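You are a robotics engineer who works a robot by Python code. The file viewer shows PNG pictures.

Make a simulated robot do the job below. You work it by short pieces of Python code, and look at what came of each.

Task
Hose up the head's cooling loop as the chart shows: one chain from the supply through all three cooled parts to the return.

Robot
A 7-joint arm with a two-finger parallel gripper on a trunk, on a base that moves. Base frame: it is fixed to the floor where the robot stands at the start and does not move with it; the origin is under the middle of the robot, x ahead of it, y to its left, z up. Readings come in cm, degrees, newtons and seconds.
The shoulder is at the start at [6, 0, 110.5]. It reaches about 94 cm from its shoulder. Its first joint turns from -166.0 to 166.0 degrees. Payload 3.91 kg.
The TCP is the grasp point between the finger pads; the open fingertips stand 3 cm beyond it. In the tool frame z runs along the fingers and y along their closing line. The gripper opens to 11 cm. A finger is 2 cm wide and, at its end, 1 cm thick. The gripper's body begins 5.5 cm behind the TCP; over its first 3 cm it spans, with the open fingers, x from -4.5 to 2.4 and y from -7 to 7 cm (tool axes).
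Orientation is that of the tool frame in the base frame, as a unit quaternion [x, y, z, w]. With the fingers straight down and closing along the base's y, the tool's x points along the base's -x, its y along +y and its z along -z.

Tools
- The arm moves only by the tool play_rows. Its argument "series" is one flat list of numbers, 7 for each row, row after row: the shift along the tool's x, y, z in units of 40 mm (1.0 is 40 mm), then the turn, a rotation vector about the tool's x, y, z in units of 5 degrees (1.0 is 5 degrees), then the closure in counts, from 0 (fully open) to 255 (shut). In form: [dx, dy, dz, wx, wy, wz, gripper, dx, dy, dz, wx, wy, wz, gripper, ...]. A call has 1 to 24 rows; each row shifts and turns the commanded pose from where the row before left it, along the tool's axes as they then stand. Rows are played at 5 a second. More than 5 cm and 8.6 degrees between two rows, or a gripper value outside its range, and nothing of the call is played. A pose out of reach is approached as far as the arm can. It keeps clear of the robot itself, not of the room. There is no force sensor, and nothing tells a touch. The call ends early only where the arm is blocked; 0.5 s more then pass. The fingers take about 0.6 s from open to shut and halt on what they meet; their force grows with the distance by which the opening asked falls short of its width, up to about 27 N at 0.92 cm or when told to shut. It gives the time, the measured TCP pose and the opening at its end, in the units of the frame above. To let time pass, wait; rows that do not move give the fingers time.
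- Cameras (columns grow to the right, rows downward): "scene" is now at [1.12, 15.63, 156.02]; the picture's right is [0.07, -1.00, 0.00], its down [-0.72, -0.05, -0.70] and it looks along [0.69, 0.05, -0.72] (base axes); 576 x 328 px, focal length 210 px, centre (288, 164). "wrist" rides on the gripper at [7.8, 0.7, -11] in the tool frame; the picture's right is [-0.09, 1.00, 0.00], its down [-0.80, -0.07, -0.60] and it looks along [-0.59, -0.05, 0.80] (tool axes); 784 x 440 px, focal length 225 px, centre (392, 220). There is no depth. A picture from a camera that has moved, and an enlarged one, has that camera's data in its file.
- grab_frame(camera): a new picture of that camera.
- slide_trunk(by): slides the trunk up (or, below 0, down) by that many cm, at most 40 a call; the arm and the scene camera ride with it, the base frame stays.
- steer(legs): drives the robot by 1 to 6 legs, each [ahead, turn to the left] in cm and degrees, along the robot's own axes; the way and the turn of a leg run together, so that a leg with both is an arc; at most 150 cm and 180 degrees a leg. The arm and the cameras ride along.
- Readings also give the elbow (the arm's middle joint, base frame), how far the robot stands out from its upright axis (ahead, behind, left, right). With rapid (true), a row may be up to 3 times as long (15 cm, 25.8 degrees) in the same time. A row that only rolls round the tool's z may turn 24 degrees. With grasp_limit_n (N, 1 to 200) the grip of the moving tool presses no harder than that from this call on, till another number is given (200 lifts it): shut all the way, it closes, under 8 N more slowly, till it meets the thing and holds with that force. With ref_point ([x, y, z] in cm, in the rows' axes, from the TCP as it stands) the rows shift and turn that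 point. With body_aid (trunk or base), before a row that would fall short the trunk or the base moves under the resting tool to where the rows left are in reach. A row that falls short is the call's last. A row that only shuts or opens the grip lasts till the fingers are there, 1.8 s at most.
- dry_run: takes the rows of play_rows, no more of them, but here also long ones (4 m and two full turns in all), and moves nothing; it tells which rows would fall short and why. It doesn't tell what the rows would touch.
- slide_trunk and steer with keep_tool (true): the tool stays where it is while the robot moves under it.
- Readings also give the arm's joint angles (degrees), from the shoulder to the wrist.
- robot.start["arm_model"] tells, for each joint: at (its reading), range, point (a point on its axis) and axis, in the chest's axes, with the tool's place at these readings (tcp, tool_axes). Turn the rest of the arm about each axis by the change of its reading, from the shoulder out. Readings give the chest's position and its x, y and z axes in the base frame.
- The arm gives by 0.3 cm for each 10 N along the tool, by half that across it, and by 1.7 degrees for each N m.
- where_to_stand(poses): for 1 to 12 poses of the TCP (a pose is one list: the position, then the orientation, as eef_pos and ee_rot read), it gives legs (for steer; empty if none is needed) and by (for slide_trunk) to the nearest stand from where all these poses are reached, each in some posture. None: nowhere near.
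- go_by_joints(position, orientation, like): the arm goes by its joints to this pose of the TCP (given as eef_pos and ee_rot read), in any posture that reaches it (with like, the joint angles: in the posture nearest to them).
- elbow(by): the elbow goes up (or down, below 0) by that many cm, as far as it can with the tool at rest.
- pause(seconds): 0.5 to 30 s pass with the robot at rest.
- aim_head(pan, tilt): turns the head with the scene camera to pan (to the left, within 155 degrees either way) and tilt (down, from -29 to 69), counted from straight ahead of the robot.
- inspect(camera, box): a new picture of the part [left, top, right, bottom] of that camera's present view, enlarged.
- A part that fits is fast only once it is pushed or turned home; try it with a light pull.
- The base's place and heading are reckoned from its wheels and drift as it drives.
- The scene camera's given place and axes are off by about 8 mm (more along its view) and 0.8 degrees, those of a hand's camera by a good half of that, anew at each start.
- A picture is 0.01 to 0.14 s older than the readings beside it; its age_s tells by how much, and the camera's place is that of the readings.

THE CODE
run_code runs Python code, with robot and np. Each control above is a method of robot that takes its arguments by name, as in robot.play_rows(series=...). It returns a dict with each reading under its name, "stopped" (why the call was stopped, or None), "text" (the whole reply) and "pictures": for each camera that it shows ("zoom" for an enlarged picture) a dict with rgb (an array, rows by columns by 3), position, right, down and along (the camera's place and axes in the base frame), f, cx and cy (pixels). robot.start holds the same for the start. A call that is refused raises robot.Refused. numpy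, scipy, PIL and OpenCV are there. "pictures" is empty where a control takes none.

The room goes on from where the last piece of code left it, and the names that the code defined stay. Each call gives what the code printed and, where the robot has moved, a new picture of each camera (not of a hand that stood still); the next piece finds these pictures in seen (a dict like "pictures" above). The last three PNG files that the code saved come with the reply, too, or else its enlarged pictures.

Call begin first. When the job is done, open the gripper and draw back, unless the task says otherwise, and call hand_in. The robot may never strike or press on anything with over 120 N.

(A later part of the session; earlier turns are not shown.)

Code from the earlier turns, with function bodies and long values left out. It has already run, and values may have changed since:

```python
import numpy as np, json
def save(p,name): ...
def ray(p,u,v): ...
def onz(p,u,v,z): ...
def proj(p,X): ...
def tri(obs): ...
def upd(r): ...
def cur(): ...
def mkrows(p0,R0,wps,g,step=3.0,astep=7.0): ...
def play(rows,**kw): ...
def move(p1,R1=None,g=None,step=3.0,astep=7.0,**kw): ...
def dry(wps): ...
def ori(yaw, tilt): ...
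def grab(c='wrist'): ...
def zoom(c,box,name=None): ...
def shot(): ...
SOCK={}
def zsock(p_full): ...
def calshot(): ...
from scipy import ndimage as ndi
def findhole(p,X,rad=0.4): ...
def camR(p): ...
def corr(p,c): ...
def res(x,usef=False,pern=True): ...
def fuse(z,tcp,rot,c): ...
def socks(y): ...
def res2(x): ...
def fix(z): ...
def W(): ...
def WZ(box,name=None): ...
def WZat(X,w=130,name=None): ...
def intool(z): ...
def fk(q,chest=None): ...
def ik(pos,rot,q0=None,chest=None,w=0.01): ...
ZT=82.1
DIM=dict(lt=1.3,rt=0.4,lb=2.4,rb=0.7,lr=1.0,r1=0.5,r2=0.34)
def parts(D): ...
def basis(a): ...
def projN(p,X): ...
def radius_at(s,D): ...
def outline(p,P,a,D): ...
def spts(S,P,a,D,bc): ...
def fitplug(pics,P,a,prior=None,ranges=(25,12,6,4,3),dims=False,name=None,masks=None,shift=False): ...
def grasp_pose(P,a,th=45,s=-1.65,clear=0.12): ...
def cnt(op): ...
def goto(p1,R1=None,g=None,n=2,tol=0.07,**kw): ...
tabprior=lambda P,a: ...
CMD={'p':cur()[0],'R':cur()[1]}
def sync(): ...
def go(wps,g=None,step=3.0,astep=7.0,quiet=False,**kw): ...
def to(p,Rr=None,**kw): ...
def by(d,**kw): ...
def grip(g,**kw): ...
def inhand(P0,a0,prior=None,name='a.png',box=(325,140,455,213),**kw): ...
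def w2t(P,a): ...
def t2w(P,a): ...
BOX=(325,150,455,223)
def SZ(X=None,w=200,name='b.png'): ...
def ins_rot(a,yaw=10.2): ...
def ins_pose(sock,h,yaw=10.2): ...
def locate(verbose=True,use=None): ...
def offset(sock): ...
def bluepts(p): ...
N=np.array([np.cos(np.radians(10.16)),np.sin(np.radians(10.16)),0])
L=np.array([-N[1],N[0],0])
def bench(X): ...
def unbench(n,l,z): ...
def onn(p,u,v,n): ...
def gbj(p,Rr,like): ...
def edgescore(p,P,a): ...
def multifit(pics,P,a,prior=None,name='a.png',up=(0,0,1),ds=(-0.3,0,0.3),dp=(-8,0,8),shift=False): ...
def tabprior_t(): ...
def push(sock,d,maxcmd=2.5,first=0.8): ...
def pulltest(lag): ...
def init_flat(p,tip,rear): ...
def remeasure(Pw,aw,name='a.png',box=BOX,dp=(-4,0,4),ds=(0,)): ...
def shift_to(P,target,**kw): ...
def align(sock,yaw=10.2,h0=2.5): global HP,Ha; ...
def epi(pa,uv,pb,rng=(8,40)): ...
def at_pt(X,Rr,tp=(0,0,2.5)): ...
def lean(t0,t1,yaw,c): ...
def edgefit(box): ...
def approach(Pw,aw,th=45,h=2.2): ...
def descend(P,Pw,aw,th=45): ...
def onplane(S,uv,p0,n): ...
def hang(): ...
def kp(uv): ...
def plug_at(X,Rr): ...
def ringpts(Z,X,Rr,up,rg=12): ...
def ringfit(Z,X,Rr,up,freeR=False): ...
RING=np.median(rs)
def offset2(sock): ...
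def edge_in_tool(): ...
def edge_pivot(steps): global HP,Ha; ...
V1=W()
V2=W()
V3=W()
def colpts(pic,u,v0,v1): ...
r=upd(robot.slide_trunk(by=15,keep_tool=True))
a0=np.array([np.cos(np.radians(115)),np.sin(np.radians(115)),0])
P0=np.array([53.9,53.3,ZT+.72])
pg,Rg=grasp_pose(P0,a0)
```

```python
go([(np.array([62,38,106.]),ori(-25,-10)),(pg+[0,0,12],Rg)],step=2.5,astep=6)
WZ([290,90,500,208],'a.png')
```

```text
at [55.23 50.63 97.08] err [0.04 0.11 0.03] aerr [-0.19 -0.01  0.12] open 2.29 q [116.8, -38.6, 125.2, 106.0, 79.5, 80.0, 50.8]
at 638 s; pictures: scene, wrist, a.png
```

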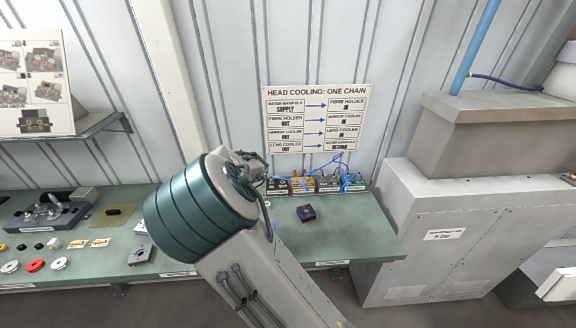

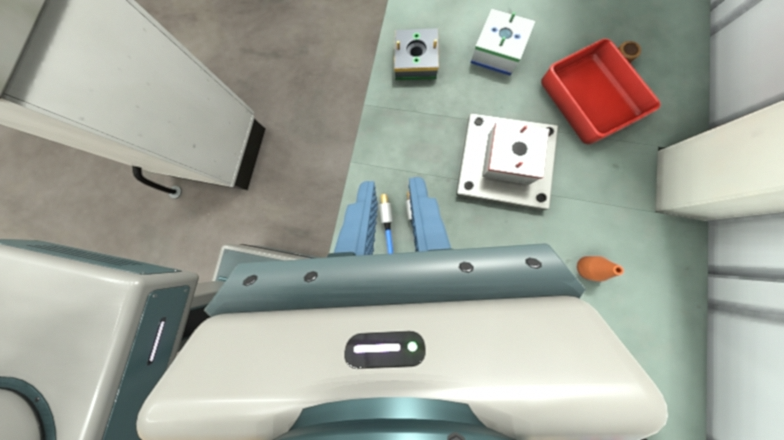

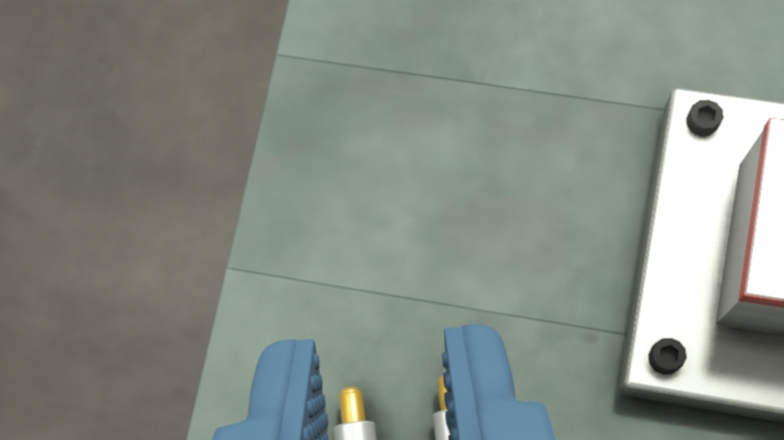

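```python
by(-a0*5+np.array([0,0,-1]),step=1.5)
ZA=WZ([335,125,465,198],'a.png')
```

```text
at [57.17 46.04 96.04] err [-0.14  0.05 -0.01] aerr [ 0.02 -0.15  0.14] open 2.29 q [121.7, -39.8, 124.1, 107.7, 78.1, 83.5, 45.0]
at 639 s; pictures: scene, wrist, a.png
```

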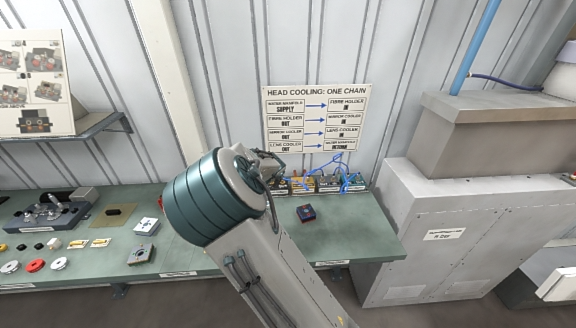

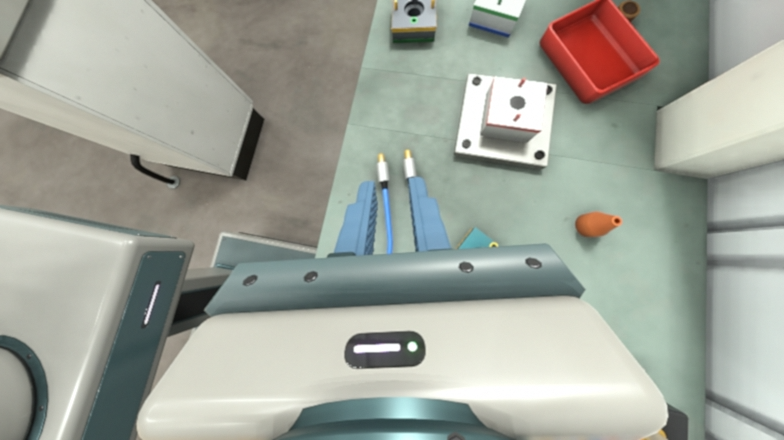

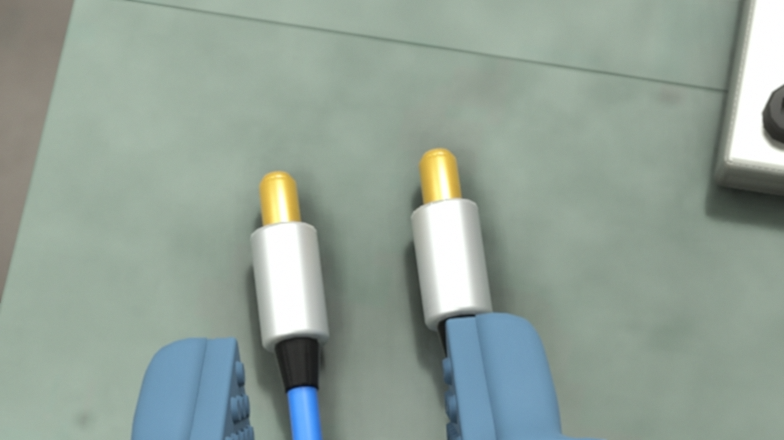

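```python
Pw,aw,ln=init_flat(ZA,(277,175),(301,385)); print(Pw,aw,ln)
Pw,aw=multifit([ZA],Pw,aw,prior=tabprior,name='b.png',dp=(0,)); print(Pw,aw,bench(Pw))
P2,a2,ln=init_flat(ZA,(437,152),(466,362)); print(P2,a2,ln,bench(P2))
P,a,Pw,aw=approach(Pw,aw)
```

```text
[51.96 53.56 82.82] [-0.47  0.88  0.  ] 4.584553322681214
scores [np.float64(1.69), np.float64(1.68), np.float64(1.68)]
[51.97 53.51 82.74] [-0.48  0.88 -0.03] [-28.23  59.75  82.74]
[54.94 55.17 82.82] [-0.47  0.88  0.  ] 4.576101383086343 [-25.02  60.87  82.82]
at [53.51 50.84 87.29] err [-0.06  0.07  0.03] aerr [-0.19 -0.12  0.04] open 2.29 q [117.7, -49.8, 128.4, 109.4, 88.5, 80.7, 38.1]
scores [np.float64(1.69), np.float64(1.69), np.float64(1.68)]
tool [-1.07 -0.05  5.32] [0.72 0.   0.7 ] world [52.05 53.44 82.76] [-0.47  0.88  0.01]
at 642 s; pictures: scene, wrist, b.png, a.png
```

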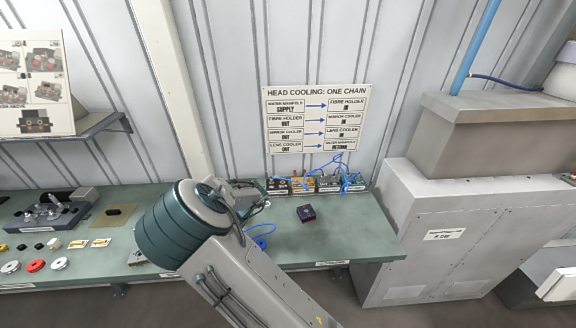

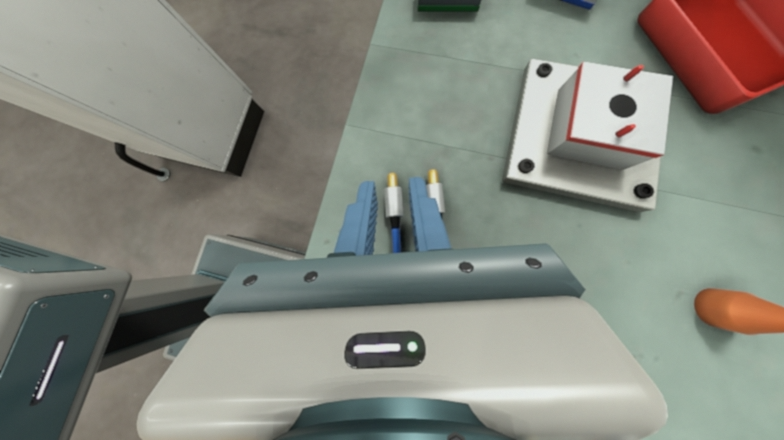

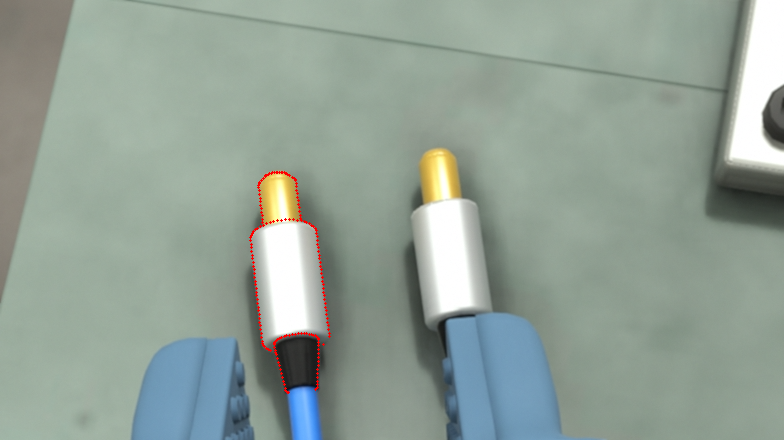

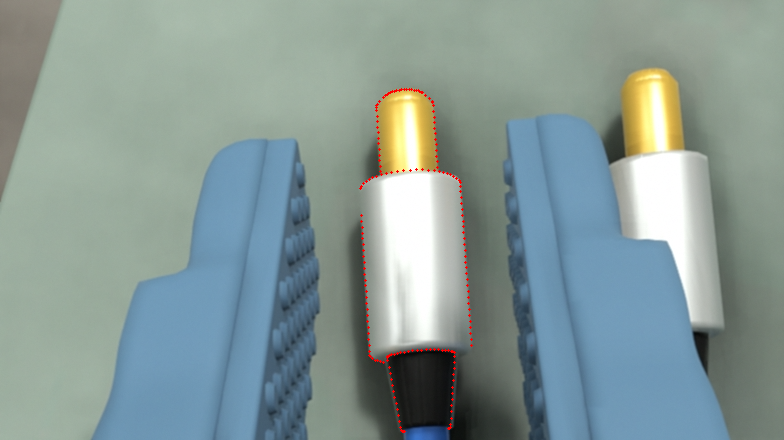

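```python
P,a,Pw,aw=descend(P,Pw,aw)
```

```text
at [53.4  50.84 84.96] err [-0.16  0.17  0.02] aerr [ 0.21 -0.17  0.11] open 2.29 q [117.9, -53.1, 128.5, 109.6, 91.6, 81.9, 35.5]
target [0.61 0.   3.73]
scores [np.float64(1.72), np.float64(1.72), np.float64(1.72)]
tool [ 0.55 -0.02  3.74] [0.71 0.   0.71] world [51.94 53.51 82.72] [-0.47  0.88  0.01]
at 643 s; pictures: scene, wrist, a.png
```

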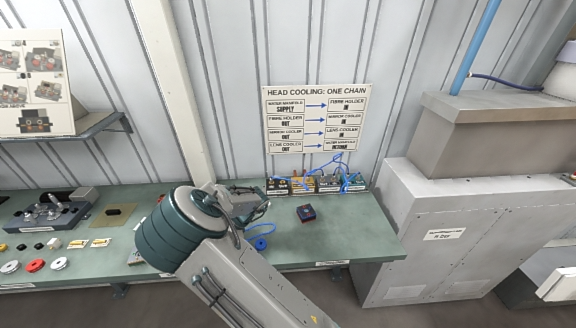

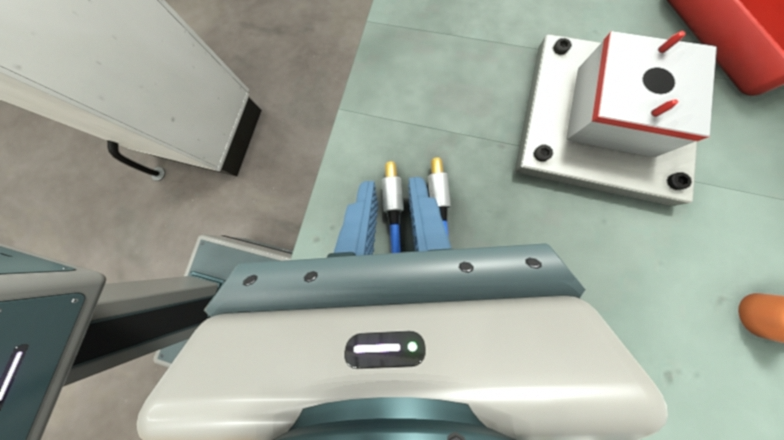

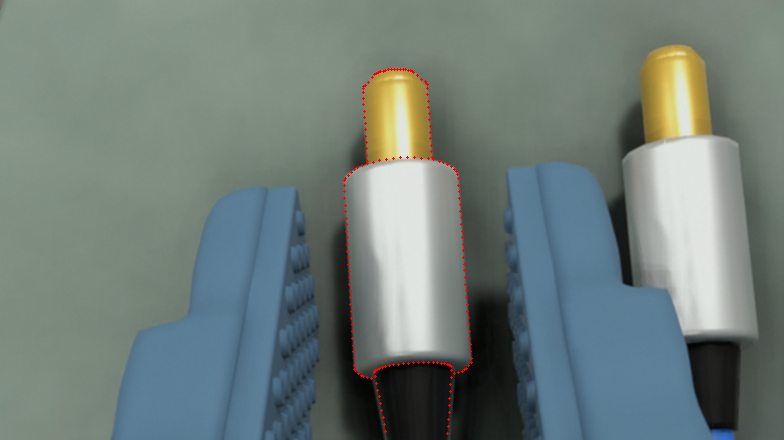

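```python
grip(cnt(1.7)); grip(255)
by([0,0,4],step=0.8)
Z=WZ(BOX); HP,Ha=multifit([intool(Z)],P,a,name='a.png'); print(HP,Ha,np.degrees(np.arctan2(Ha[0],Ha[2])))
r=upd(robot.elbow(by=-6)); print(r['stopped'],r['elbow'],r['joint angles'])
```

```text
opening 1.66
opening 1.26
at [53.52 50.79 89.02] err [-0.04  0.12  0.08] aerr [ 0.21 -0.17  0.11] open 1.26 q [116.0, -49.0, 125.4, 109.5, 88.1, 82.9, 39.2]
scores [np.float64(1.63), np.float64(1.62), np.float64(1.62), np.float64(1.62), np.float64(1.62), np.float64(1.45), np.float64(1.2), np.float64(1.19), np.float64(1.18)]
[0.54 0.06 3.81] [0.71 0.02 0.7 ] 45.24083769061281
None [29.12, 43.08, 118.1] [108.6, -60.2, 111.2, 109.4, 96.8, 96.5, 39.9]
at 647 s; pictures: scene, wrist, a.png
```

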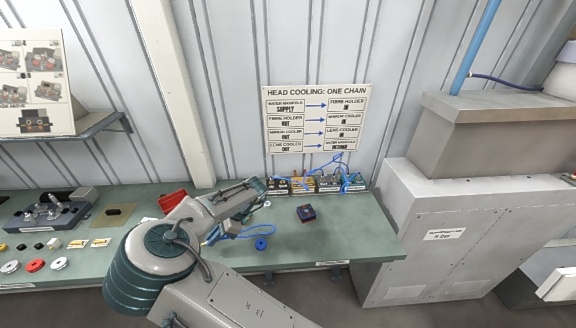

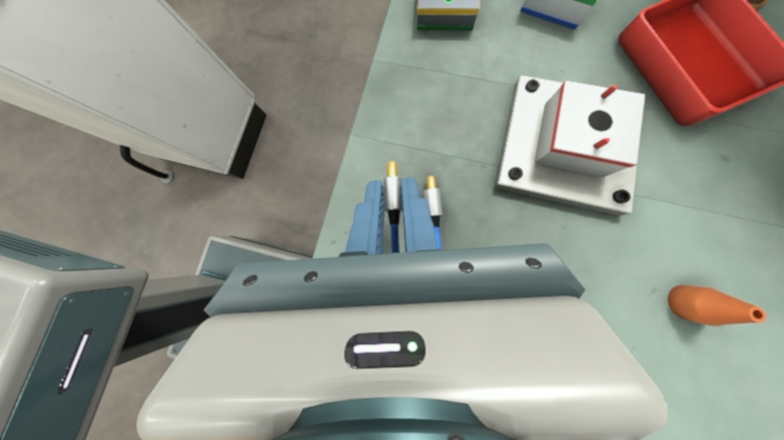

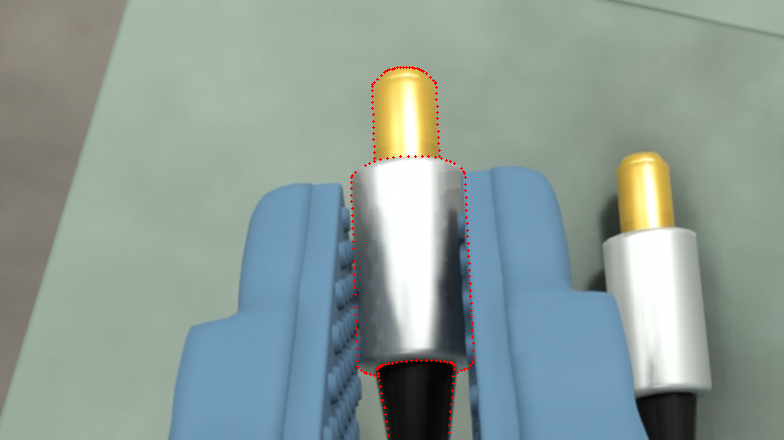

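```python
by([0,0,12],step=1.2)
zoom('scene',[170,150,350,252],'a.png')
```

```text
at [ 53.55  50.76 100.95] err [-0.01  0.09  0.01] aerr [ 0.18 -0.03  0.17] open 1.26 q [105.1, -48.1, 103.9, 104.9, 86.4, 97.9, 50.9]
at 650 s; pictures: scene, wrist, a.png
```

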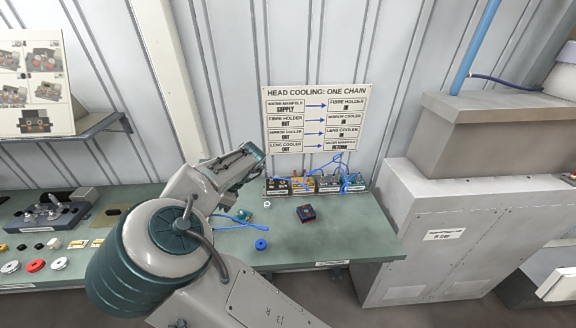

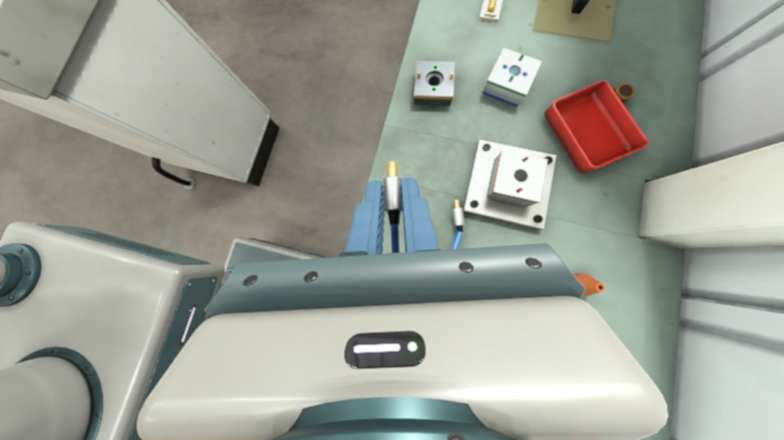

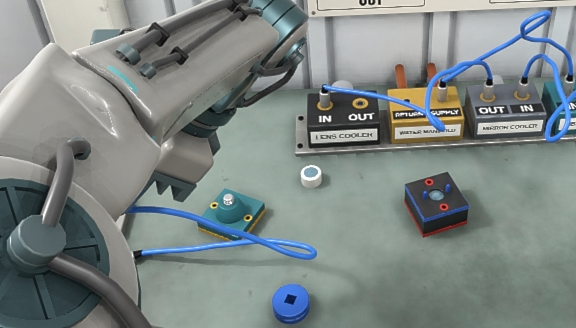

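```python
by(np.array([0,0,14])-N*1.5,step=1.2)
zoom('scene',[150,130,350,243],'a.png')
```

```text
at [ 51.85  50.52 115.25] err [-0.23  0.11  0.31] aerr [ 0.21 -0.17  0.11] open 1.26 q [99.7, -34.5, 98.1, 94.6, 76.2, 100.0, 67.3]
at 653 s; pictures: scene, wrist, a.png
```

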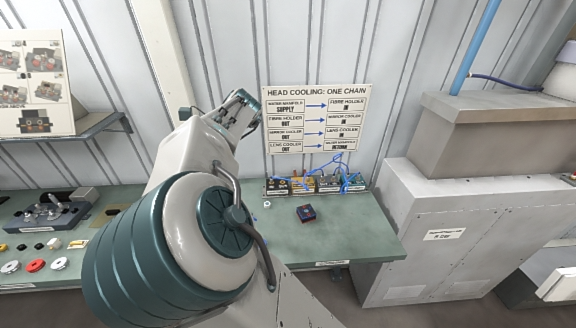

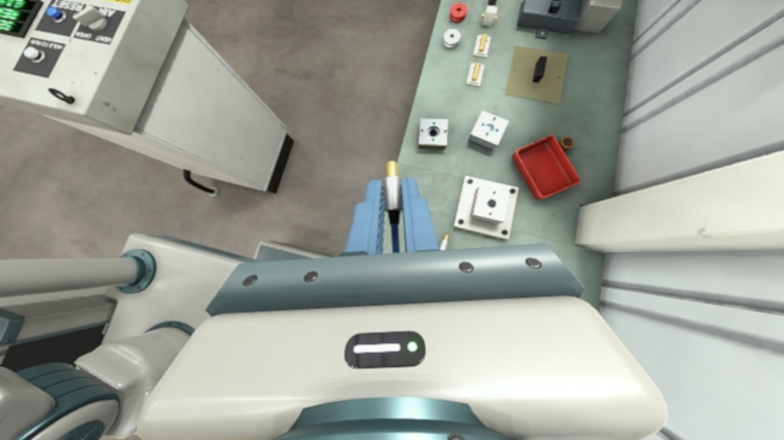

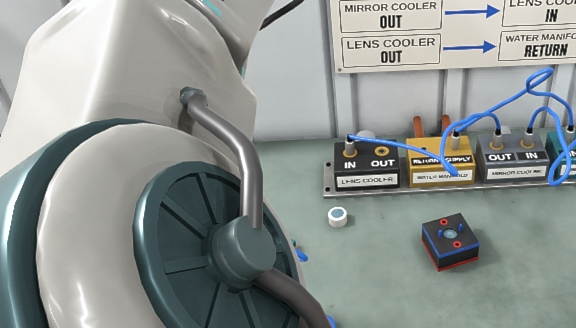

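```python
yawg=np.degrees(np.arctan2(-aw[1],-aw[0])); print(yawg)
to(CMD['p']+np.array([0,0,7]),ori(yawg,-20),step=1.0,astep=3)
r=upd(robot.elbow(by=-14)); print(r['stopped'],r['elbow'],r['joint angles'])
zoom('scene',[130,110,350,235],'a.png')
```

```text
-61.74392303884163
at [ 51.93  50.64 122.11] err [-0.15  0.23  0.17] aerr [0.32 0.07 0.1 ] open 1.26 q [98.5, -35.3, 94.7, 72.6, 56.6, 104.8, 82.6]
None [24.0, 37.09, 127.7] [99.2, -45.6, 80.3, 72.7, 69.2, 114.6, 77.2]
at 657 s; pictures: scene, wrist, a.png
```

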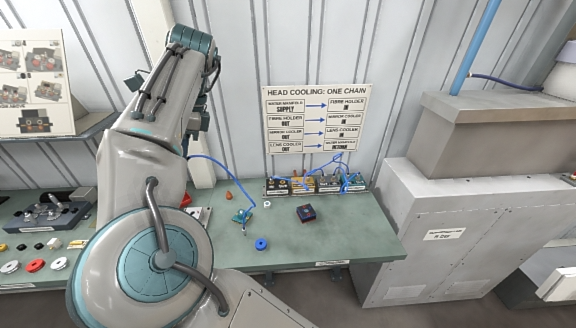

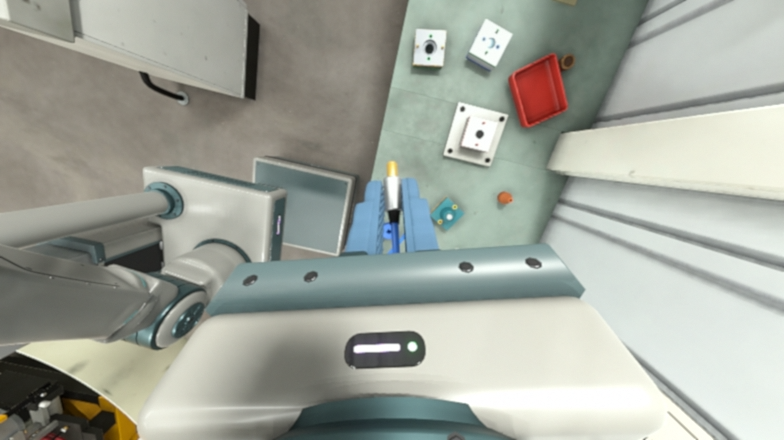

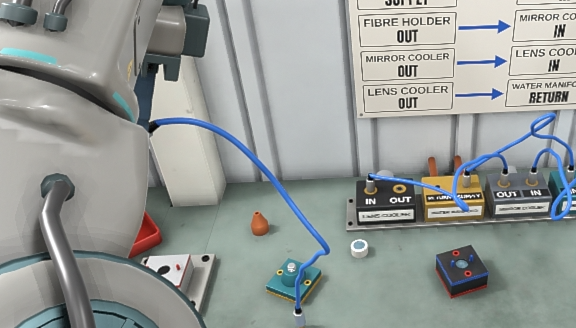

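```python
wps=[(np.array([50,44,124.]),ori(-40,5)),(np.array([49,36,124.]),ori(-15,28)),(np.array([50,30,122.]),ori(10,45))]
print(dry(wps))
go(wps[:2],step=1.0,astep=3)
zoom('scene',[130,90,380,255],'a.png')
```

```text
every row is in reach
at [ 49.08  36.03 123.97] err [ 0.08  0.03 -0.03] aerr [-0.19 -0.1   0.04] open 1.26 q [65.5, -47.9, 54.5, 98.0, 30.7, 82.9, 18.1]
at 663 s; pictures: scene, wrist, a.png
```

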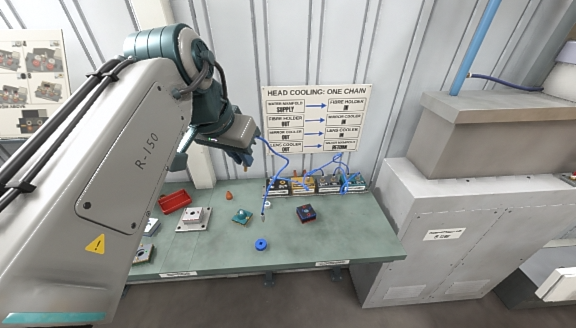

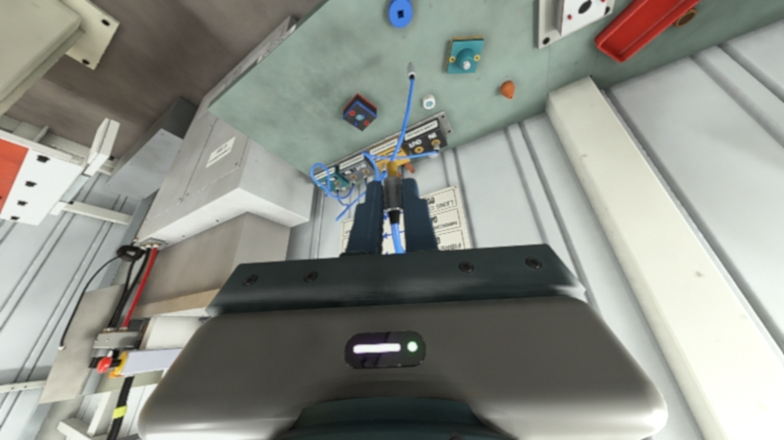

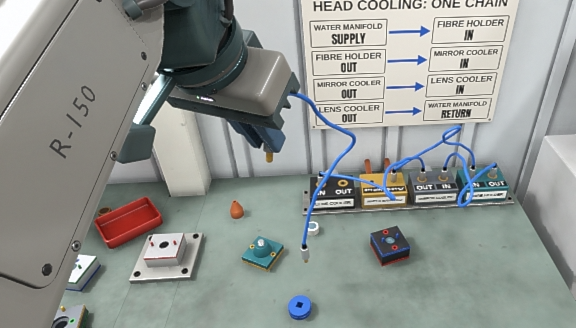

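```python
print(tri([(seen['wrist'],411,70),(seen['scene'],262.5,217)]))
go(wps[2:],step=1.0,astep=3)
robot.pause(seconds=1.5)
zoom('scene',[130,90,380,255],'a.png')
```

```text
(array([60.69, 36.75, 91.22]), [0.38, 0.38])
at [ 49.97  30.16 122.09] err [-0.03  0.16  0.09] aerr [ 0.03  0.01 -0.17] open 1.26 q [67.7, -60.6, 37.7, 120.9, 58.3, 71.3, -32.5]
at 669 s; pictures: scene, wrist, a.png
```

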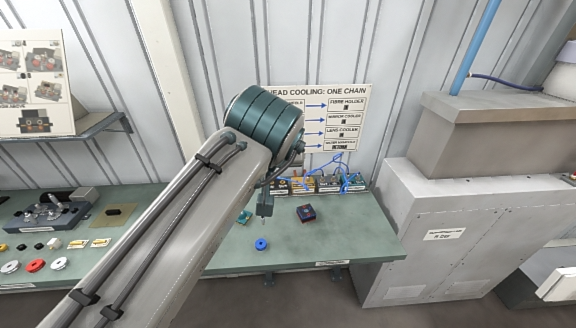

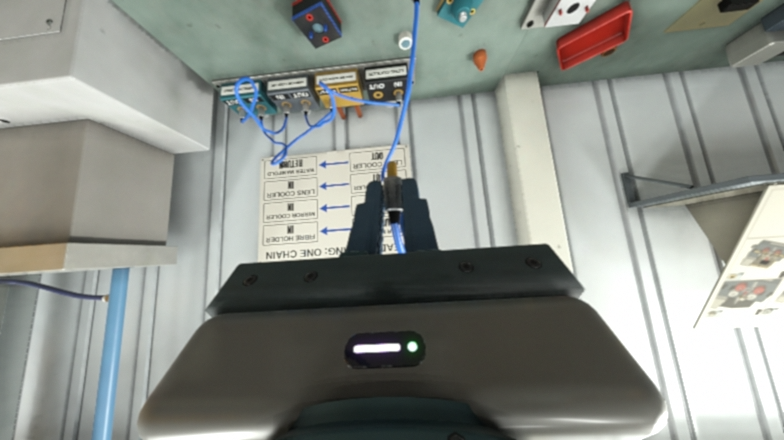

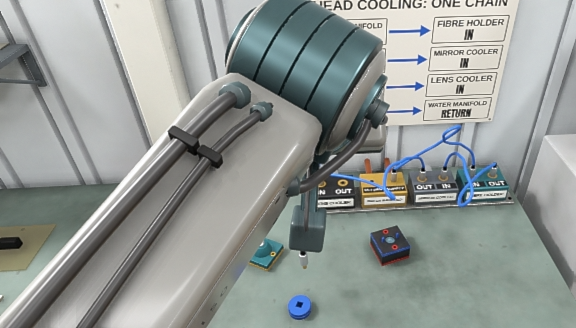

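```python
X,res=tri([(seen['wrist'],417,1),(seen['scene'],262.7,215)]); print(X,res,bench(X),bench(cur()[0]))
S=seen['scene']
for nm,uv,z in [('spool',(261,246),ZT+1),('teal',(242,217),ZT+1),('cap',(267,205),ZT+1),('cone',(229,197),ZT+1),('cube',(306,211),86)]:
    print(nm,bench(onz(S,*uv,z)))
```

```text
[64.08 37.74 87.53] [0.11, 0.11] [-19.09  42.09  87.53] [-34.32  37.12 122.09]
spool [-28.73  42.88  83.1 ]
teal [-15.62  50.6   83.1 ]
cap [-10.07  40.93  83.1 ]
cone [-4.19 57.29 83.1 ]
cube [-17.02  25.85  86.  ]
at 669 s; pictures: none, as the robot has not moved
```

```python
to(CMD['p']-L*6.5-N*2.5+[0,0,1],ori(10,36),step=0.8,astep=2)
robot.pause(seconds=1.5)
Wa=WZ([340,0,480,79],'a.png')
Sa=zoom('scene',[220,170,340,238],'b.png')
```

```text
at [ 48.57  23.17 123.06] err [-0.12  0.01  0.06] aerr [ 0.28  0.14 -0.13] open 1.26 q [68.9, -52.5, 32.1, 118.9, 48.4, 78.7, -37.5]
at 672 s; pictures: scene, wrist, a.png, b.png
```

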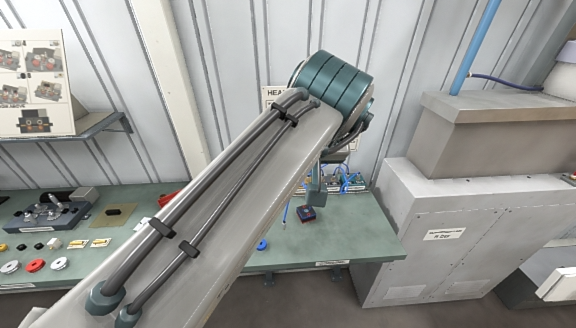

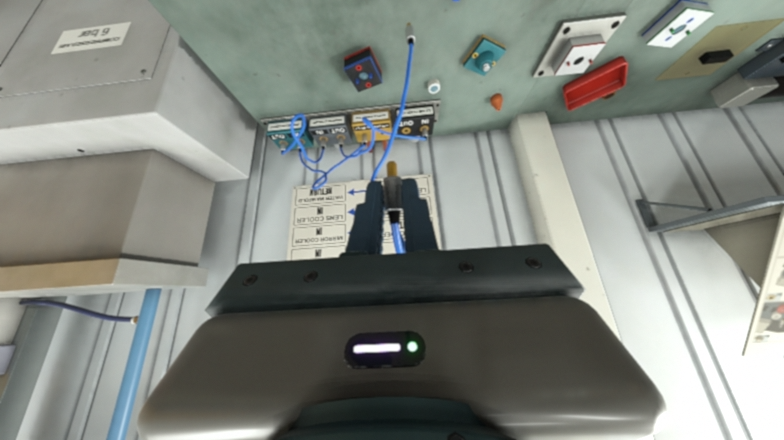

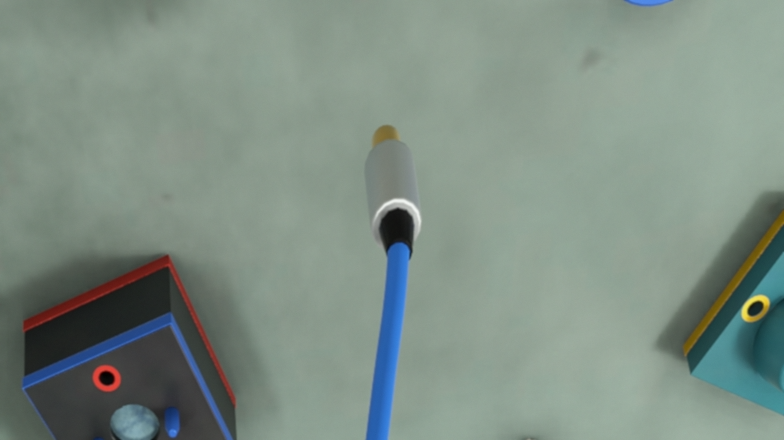

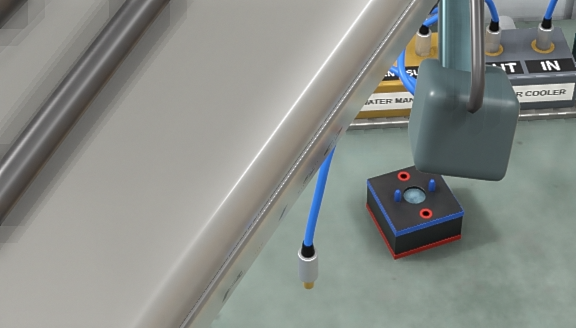

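```python
print(tri([(Wa,397,225),(Sa,308,255)]), Wa['f'])
o,d=ray(Wa,397,225); X=o+d/(d@Wa['along'])*1.39*Wa['f']/50; print(X,bench(X))
try:
    Pf,af=multifit([Wa],X-[0,0,2.4],np.array([0,0,-1.]),name='a.png',ds=(0,),dp=(-8,0,8),shift=True); print(Pf,af,bench(Pf))
except Exception as e: print(e)
```

```text
(array([61.92, 29.8 , 86.99]), [0.17, 0.17]) 1254.7
[59.68 29.19 90.66] [-24.94  34.45  90.66]
scores [np.float64(1.29), np.float64(1.2), np.float64(1.18)]
[59.42 29.08 88.71] [ 0.09  0.01 -1.  ] [-25.21  34.39  88.71]
at 672 s; pictures: a.png
```

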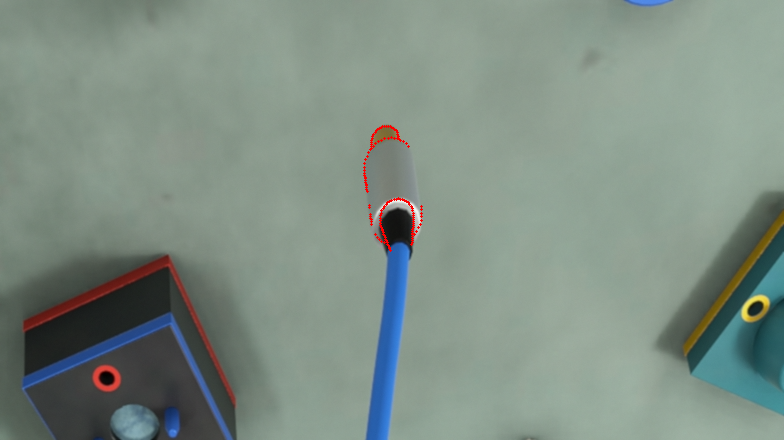

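```python
b=bench(CMD['p']); print(b)
go([(unbench(b[0],b[1],b[2]-3.5),ori(10,36)),(unbench(b[0]+2.5,b[1],b[2]-7),ori(12,36)),(unbench(b[0]+6,b[1]-1.5,b[2]-11),ori(16,36))],step=0.7,astep=2)
Sa=zoom('scene',[200,140,380,242],'b.png')
```

```text
[-36.82  30.46 123.  ]
at [ 54.75  22.93 112.21] err [-0.11  0.19  0.21] aerr [-0.03  0.   -0.29] open 1.26 q [72.1, -45.9, 47.6, 131.4, 60.1, 59.6, -52.1]
at 677 s; pictures: scene, wrist, b.png
```

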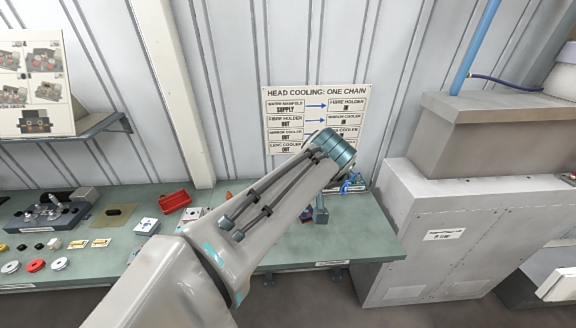

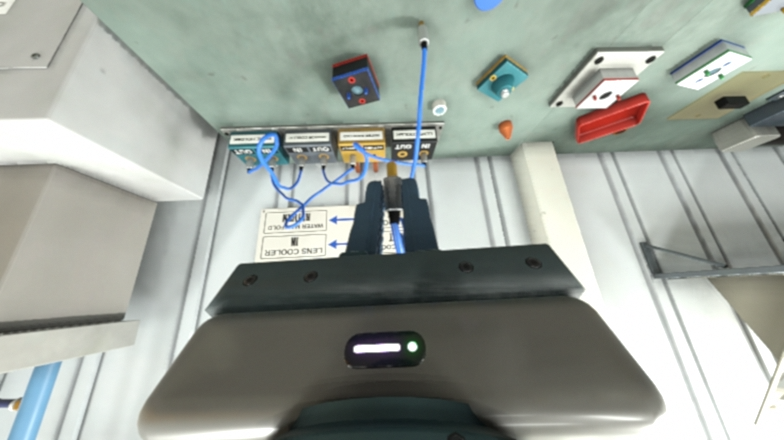

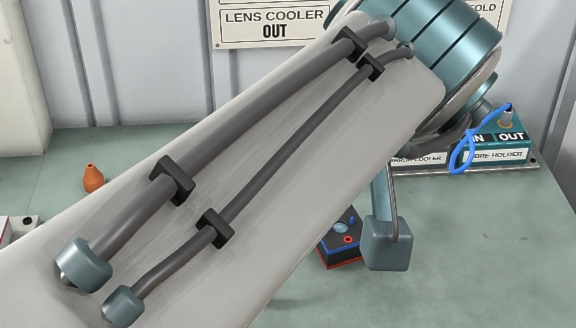

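```python
Wa=WZ([350,0,490,79],'a.png'); print(bench(onz(seen['wrist'],422,22,ZT+.4)))
```

```text
[-23.12  34.9   82.5 ]
at 678 s; pictures: a.png
```

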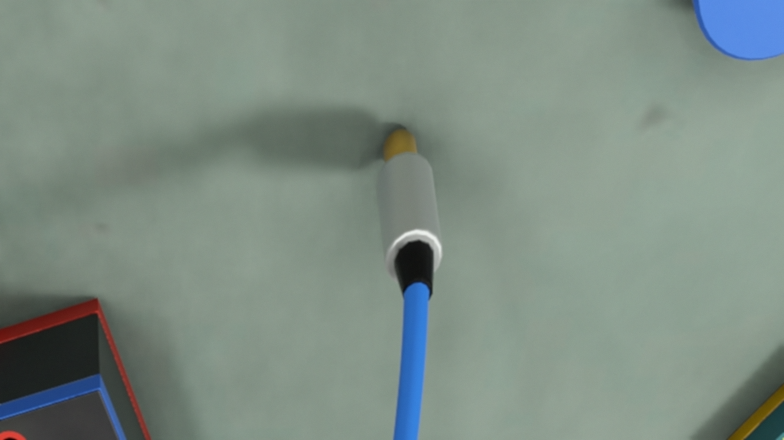

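```python
b=bench(CMD['p']); print(b)
go([(unbench(b[0]+7,b[1]-3,b[2]-4),ori(22,36))],step=0.7,astep=2)
Wa=WZ([350,0,560,118],'a.png')
```

```text
[-30.82  28.96 112.  ]
at [ 62.12  21.15 108.2 ] err [-0.16  0.13  0.2 ] aerr [ 0.1  -0.04 -0.28] open 1.26 q [85.1, -30.5, 65.4, 127.6, 64.7, 47.7, -64.7]
at 681 s; pictures: scene, wrist, a.png
```

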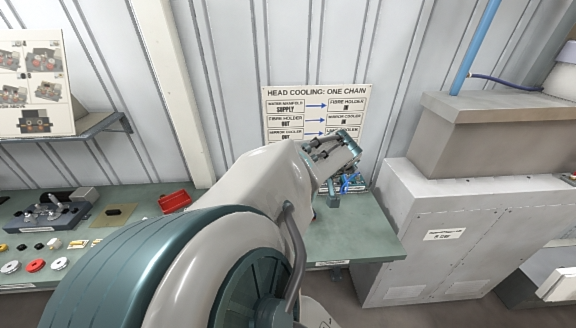

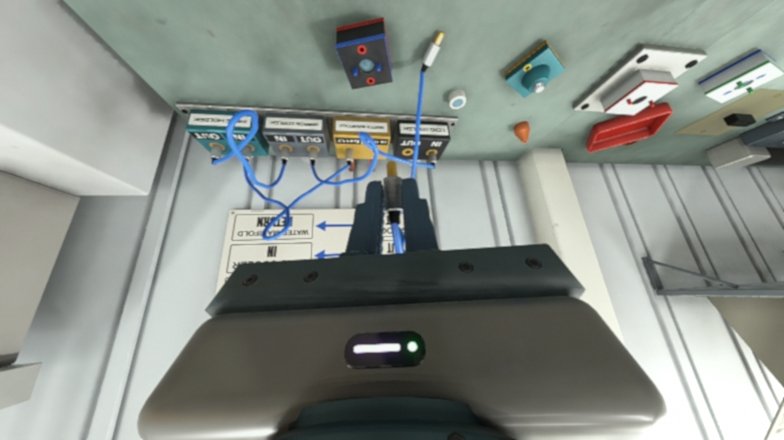

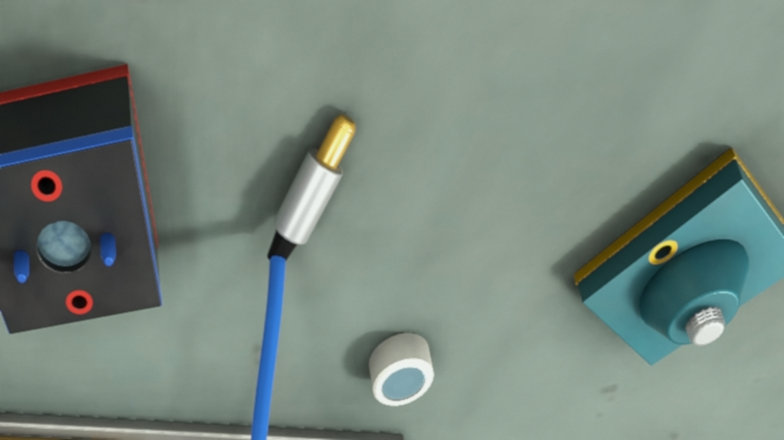

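```python
go([(unbench(-17,22.5,104),ori(35,43))],step=0.7,astep=2)
p,Ri=ins_pose('Ret',5,35); print(bench(p)); print(dry([(p+[0,0,3],Ri),(p-[0,0,7],Ri)]))
```

```text
at [ 69.49  18.93 103.97] err [-0.11  0.11 -0.03] aerr [ 0.41 -0.21  0.04] open 1.26 q [124.0, -17.4, 104.7, 123.0, 78.1, 42.4, -95.4]
[-2.11 26.14 96.42]
every row is in reach
at 686 s; pictures: scene, wrist
```

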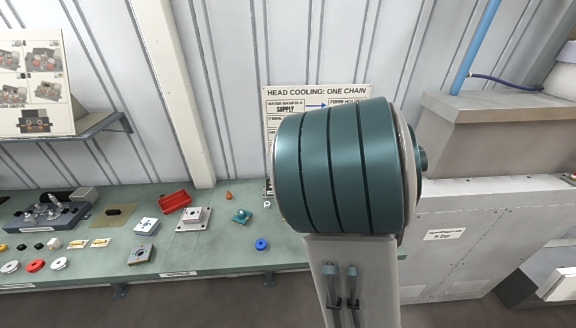

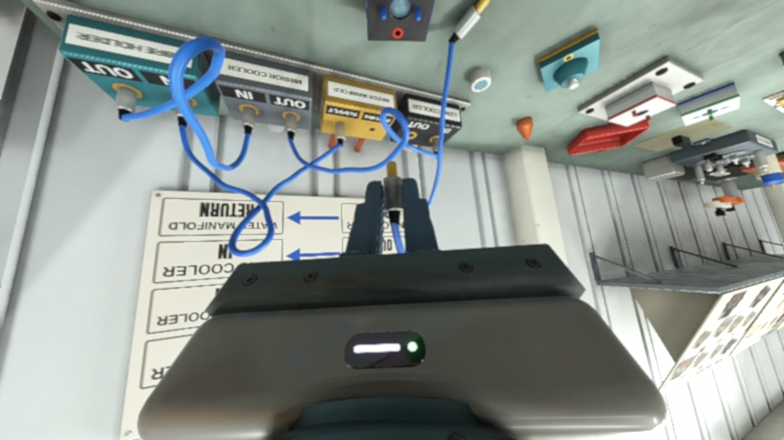

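```python
go([(unbench(-8,24,102.5),Ri)],step=0.7,astep=2)
save(W(),'a.png')
go([(unbench(-2.6,26,100),Ri)],step=0.6,astep=2)
```

```text
at [ 78.11  22.09 102.66] err [-0.08  0.2   0.16] aerr [ 0.34  0.11 -0.08] open 1.26 q [137.3, -32.1, 115.8, 109.6, 88.8, 48.1, -94.9]
at [ 83.15  24.91 100.16] err [-0.01  0.1   0.16] aerr [ 0.34  0.11 -0.08] open 1.26 q [141.8, -40.9, 119.9, 100.3, 92.7, 49.3, -91.2]
at 693 s; pictures: scene, wrist, a.png
```

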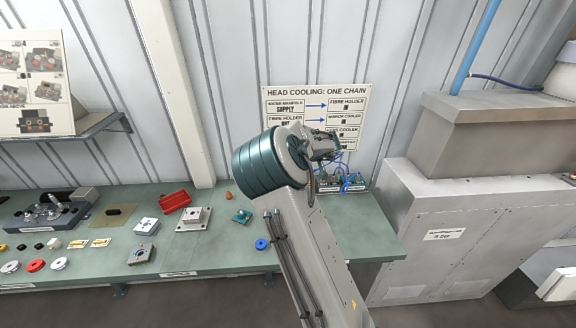

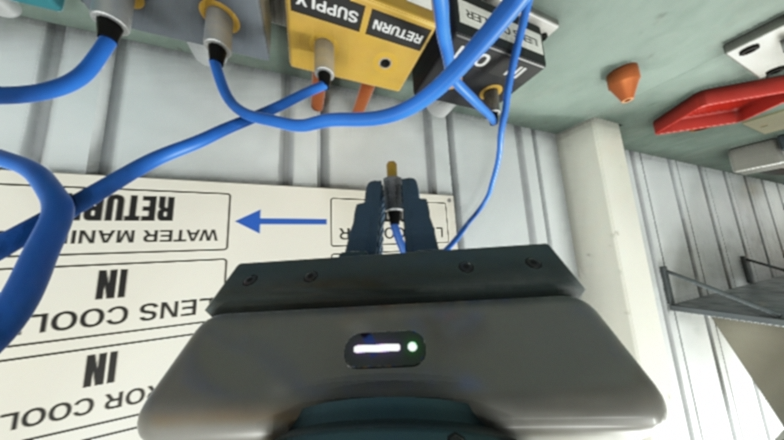

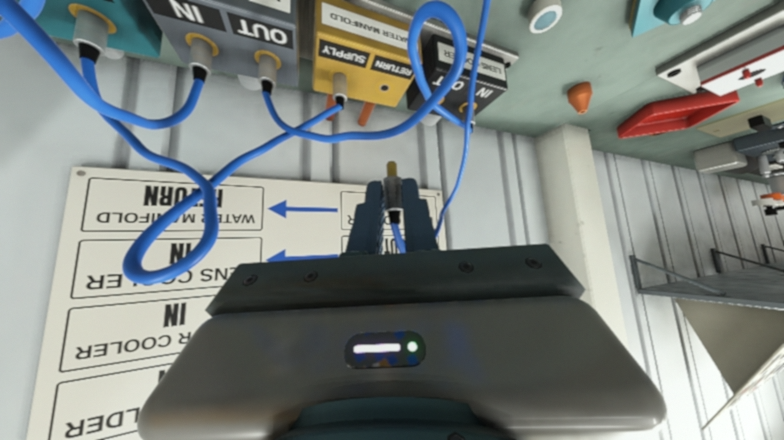

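```python
Z=WZ(BOX); P,a=multifit([intool(Z)],HP,Ha,name='b.png',ds=(0,)); print(P,a,HP,Ha); HP,Ha=P,a
p,Ri=ins_pose('Ret',5.5,35); to(p,Ri,step=0.6,astep=2); save(W(),'a.png')
p,Ri=ins_pose('Ret',2.5,35); to(p,Ri,step=0.5,astep=2)
```

```text
scores [np.float64(1.75), np.float64(1.75), np.float64(1.69)]
[0.57 0.04 3.77] [0.72 0.01 0.69] [0.54 0.06 3.81] [0.71 0.02 0.7 ]
at [83.59 25.18 96.85] err [-0.02  0.16 -0.02] aerr [ 0.25 -0.16 -0.06] open 1.26 q [142.3, -45.2, 120.3, 101.8, 101.0, 50.6, -96.9]
at [83.6  25.23 93.92] err [-0.01  0.21  0.05] aerr [ 0.25 -0.16 -0.06] open 1.26 q [141.4, -50.1, 118.6, 102.9, 107.1, 53.4, -100.0]
at 698 s; pictures: scene, wrist, b.png, a.png
```

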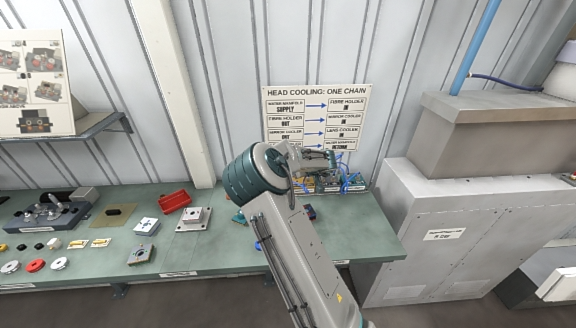

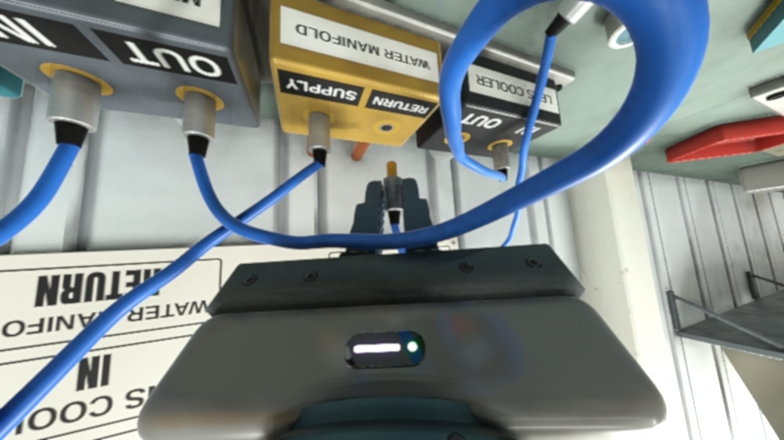

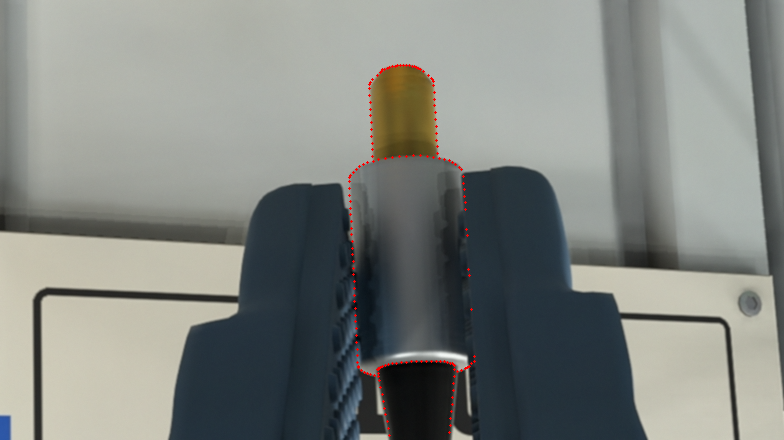

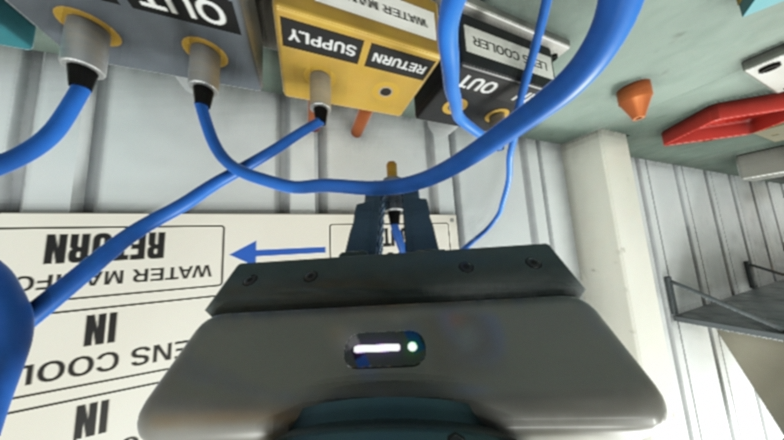

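```python
d=align('Ret',yaw=35)
```

```text
at [83.6  25.23 93.93] err [-0.01  0.21  0.06] aerr [ 0.24 -0.12 -0.1 ] open 1.26 q [141.4, -50.1, 118.6, 102.9, 107.1, 53.4, -100.0]
scores [np.float64(1.76), np.float64(1.76), np.float64(1.76)]
inhand [0.57 0.04 3.78] [0.73 0.02 0.69] before [0.57 0.04 3.77] [0.72 0.01 0.69]
at [83.59 25.18 92.83] err [-0.01  0.16  0.06] aerr [ 0.23 -0.   -0.1 ] open 1.26 q [141.8, -51.2, 119.2, 103.2, 108.8, 53.5, -101.3]
holes ['Ret'] dx [ 0.02  0.02  0.05  0.01 -0.01  0.  ] res 0.023993109800727552
tip-socket [0.01 0.19 1.51] axis [0.01 0.24]
at [83.65 25.15 91.6 ] err [ 0.09  0.34 -0.01] aerr [ 0.23 -0.   -0.1 ] open 1.26 q [142.3, -52.2, 119.8, 103.7, 110.6, 53.9, -103.0]
holes ['Ret'] dx [ 0.07 -0.05  0.07 -0.01 -0.03 -0.01] res 0.03599570157848575
tip-socket [0.12 0.09 0.3 ] axis [0.03 0.22]
holes [] dx [0. 0. 0. 0. 0. 0.] res None
tip-socket [-0.15 -0.04  0.2 ] axis [0.   0.23]
at 701 s; pictures: scene, wrist, a.png, b.png
```

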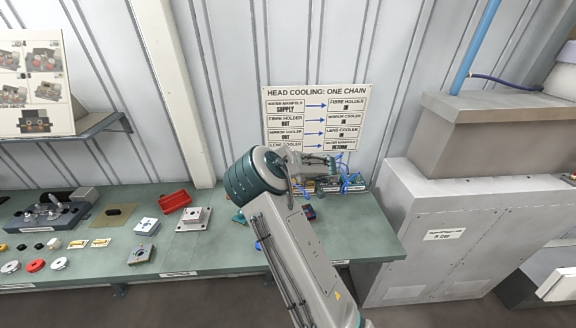

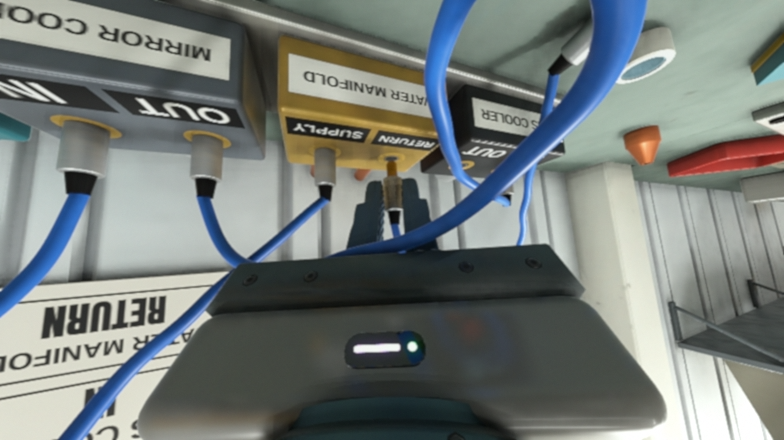

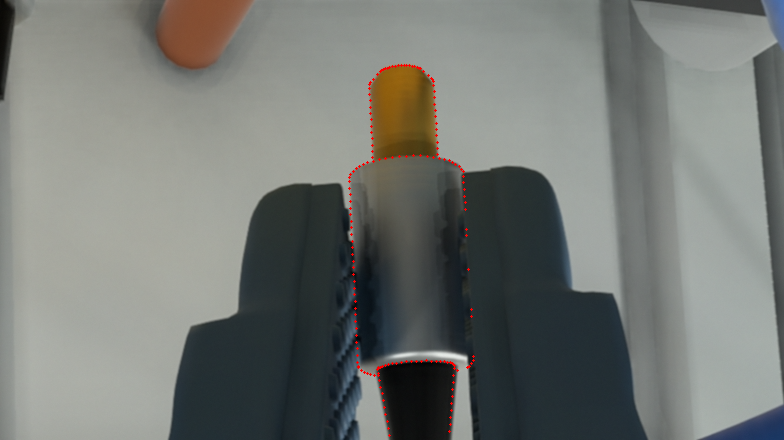

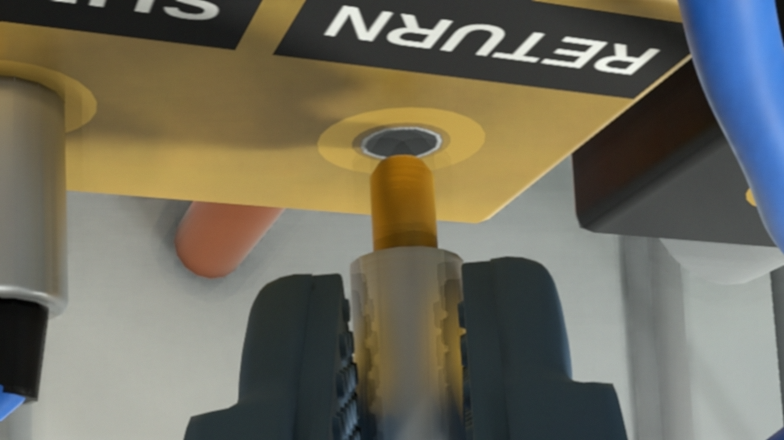

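```python
Z=WZ([325,135,455,208]); zt=intool(Z); p,Rr=cur()
print(RING)
o,dd=ray(zt,402,142); depth=2*RING*Z['f']/166; X=o+dd/(dd@zt['along'])*depth
print('by ring width',Rr.apply(HP+Ha*DIM['lt']-X))
Xt,_=w2t(SOCK['Ret'],np.array([0,0,1.])); X=o+dd/(dd@zt['along'])*((Xt-o)@zt['along']); print('by reading depth',Rr.apply(HP+Ha*DIM['lt']-X), depth,(Xt-o)@zt['along'])
d2=offset2('Ret')
```

```text
1.0413221346684196
by ring width [-0.28 -0.21  0.43]
by reading depth [-0.1  -0.09  0.34] 17.036281044171652 16.811774304262258
ring: tip-socket [-0.15 -0.12  0.36] by readings [-0.15 -0.04  0.2 ]
at 701 s; pictures: 1395_zoom.png, 1396_zoom.png
```

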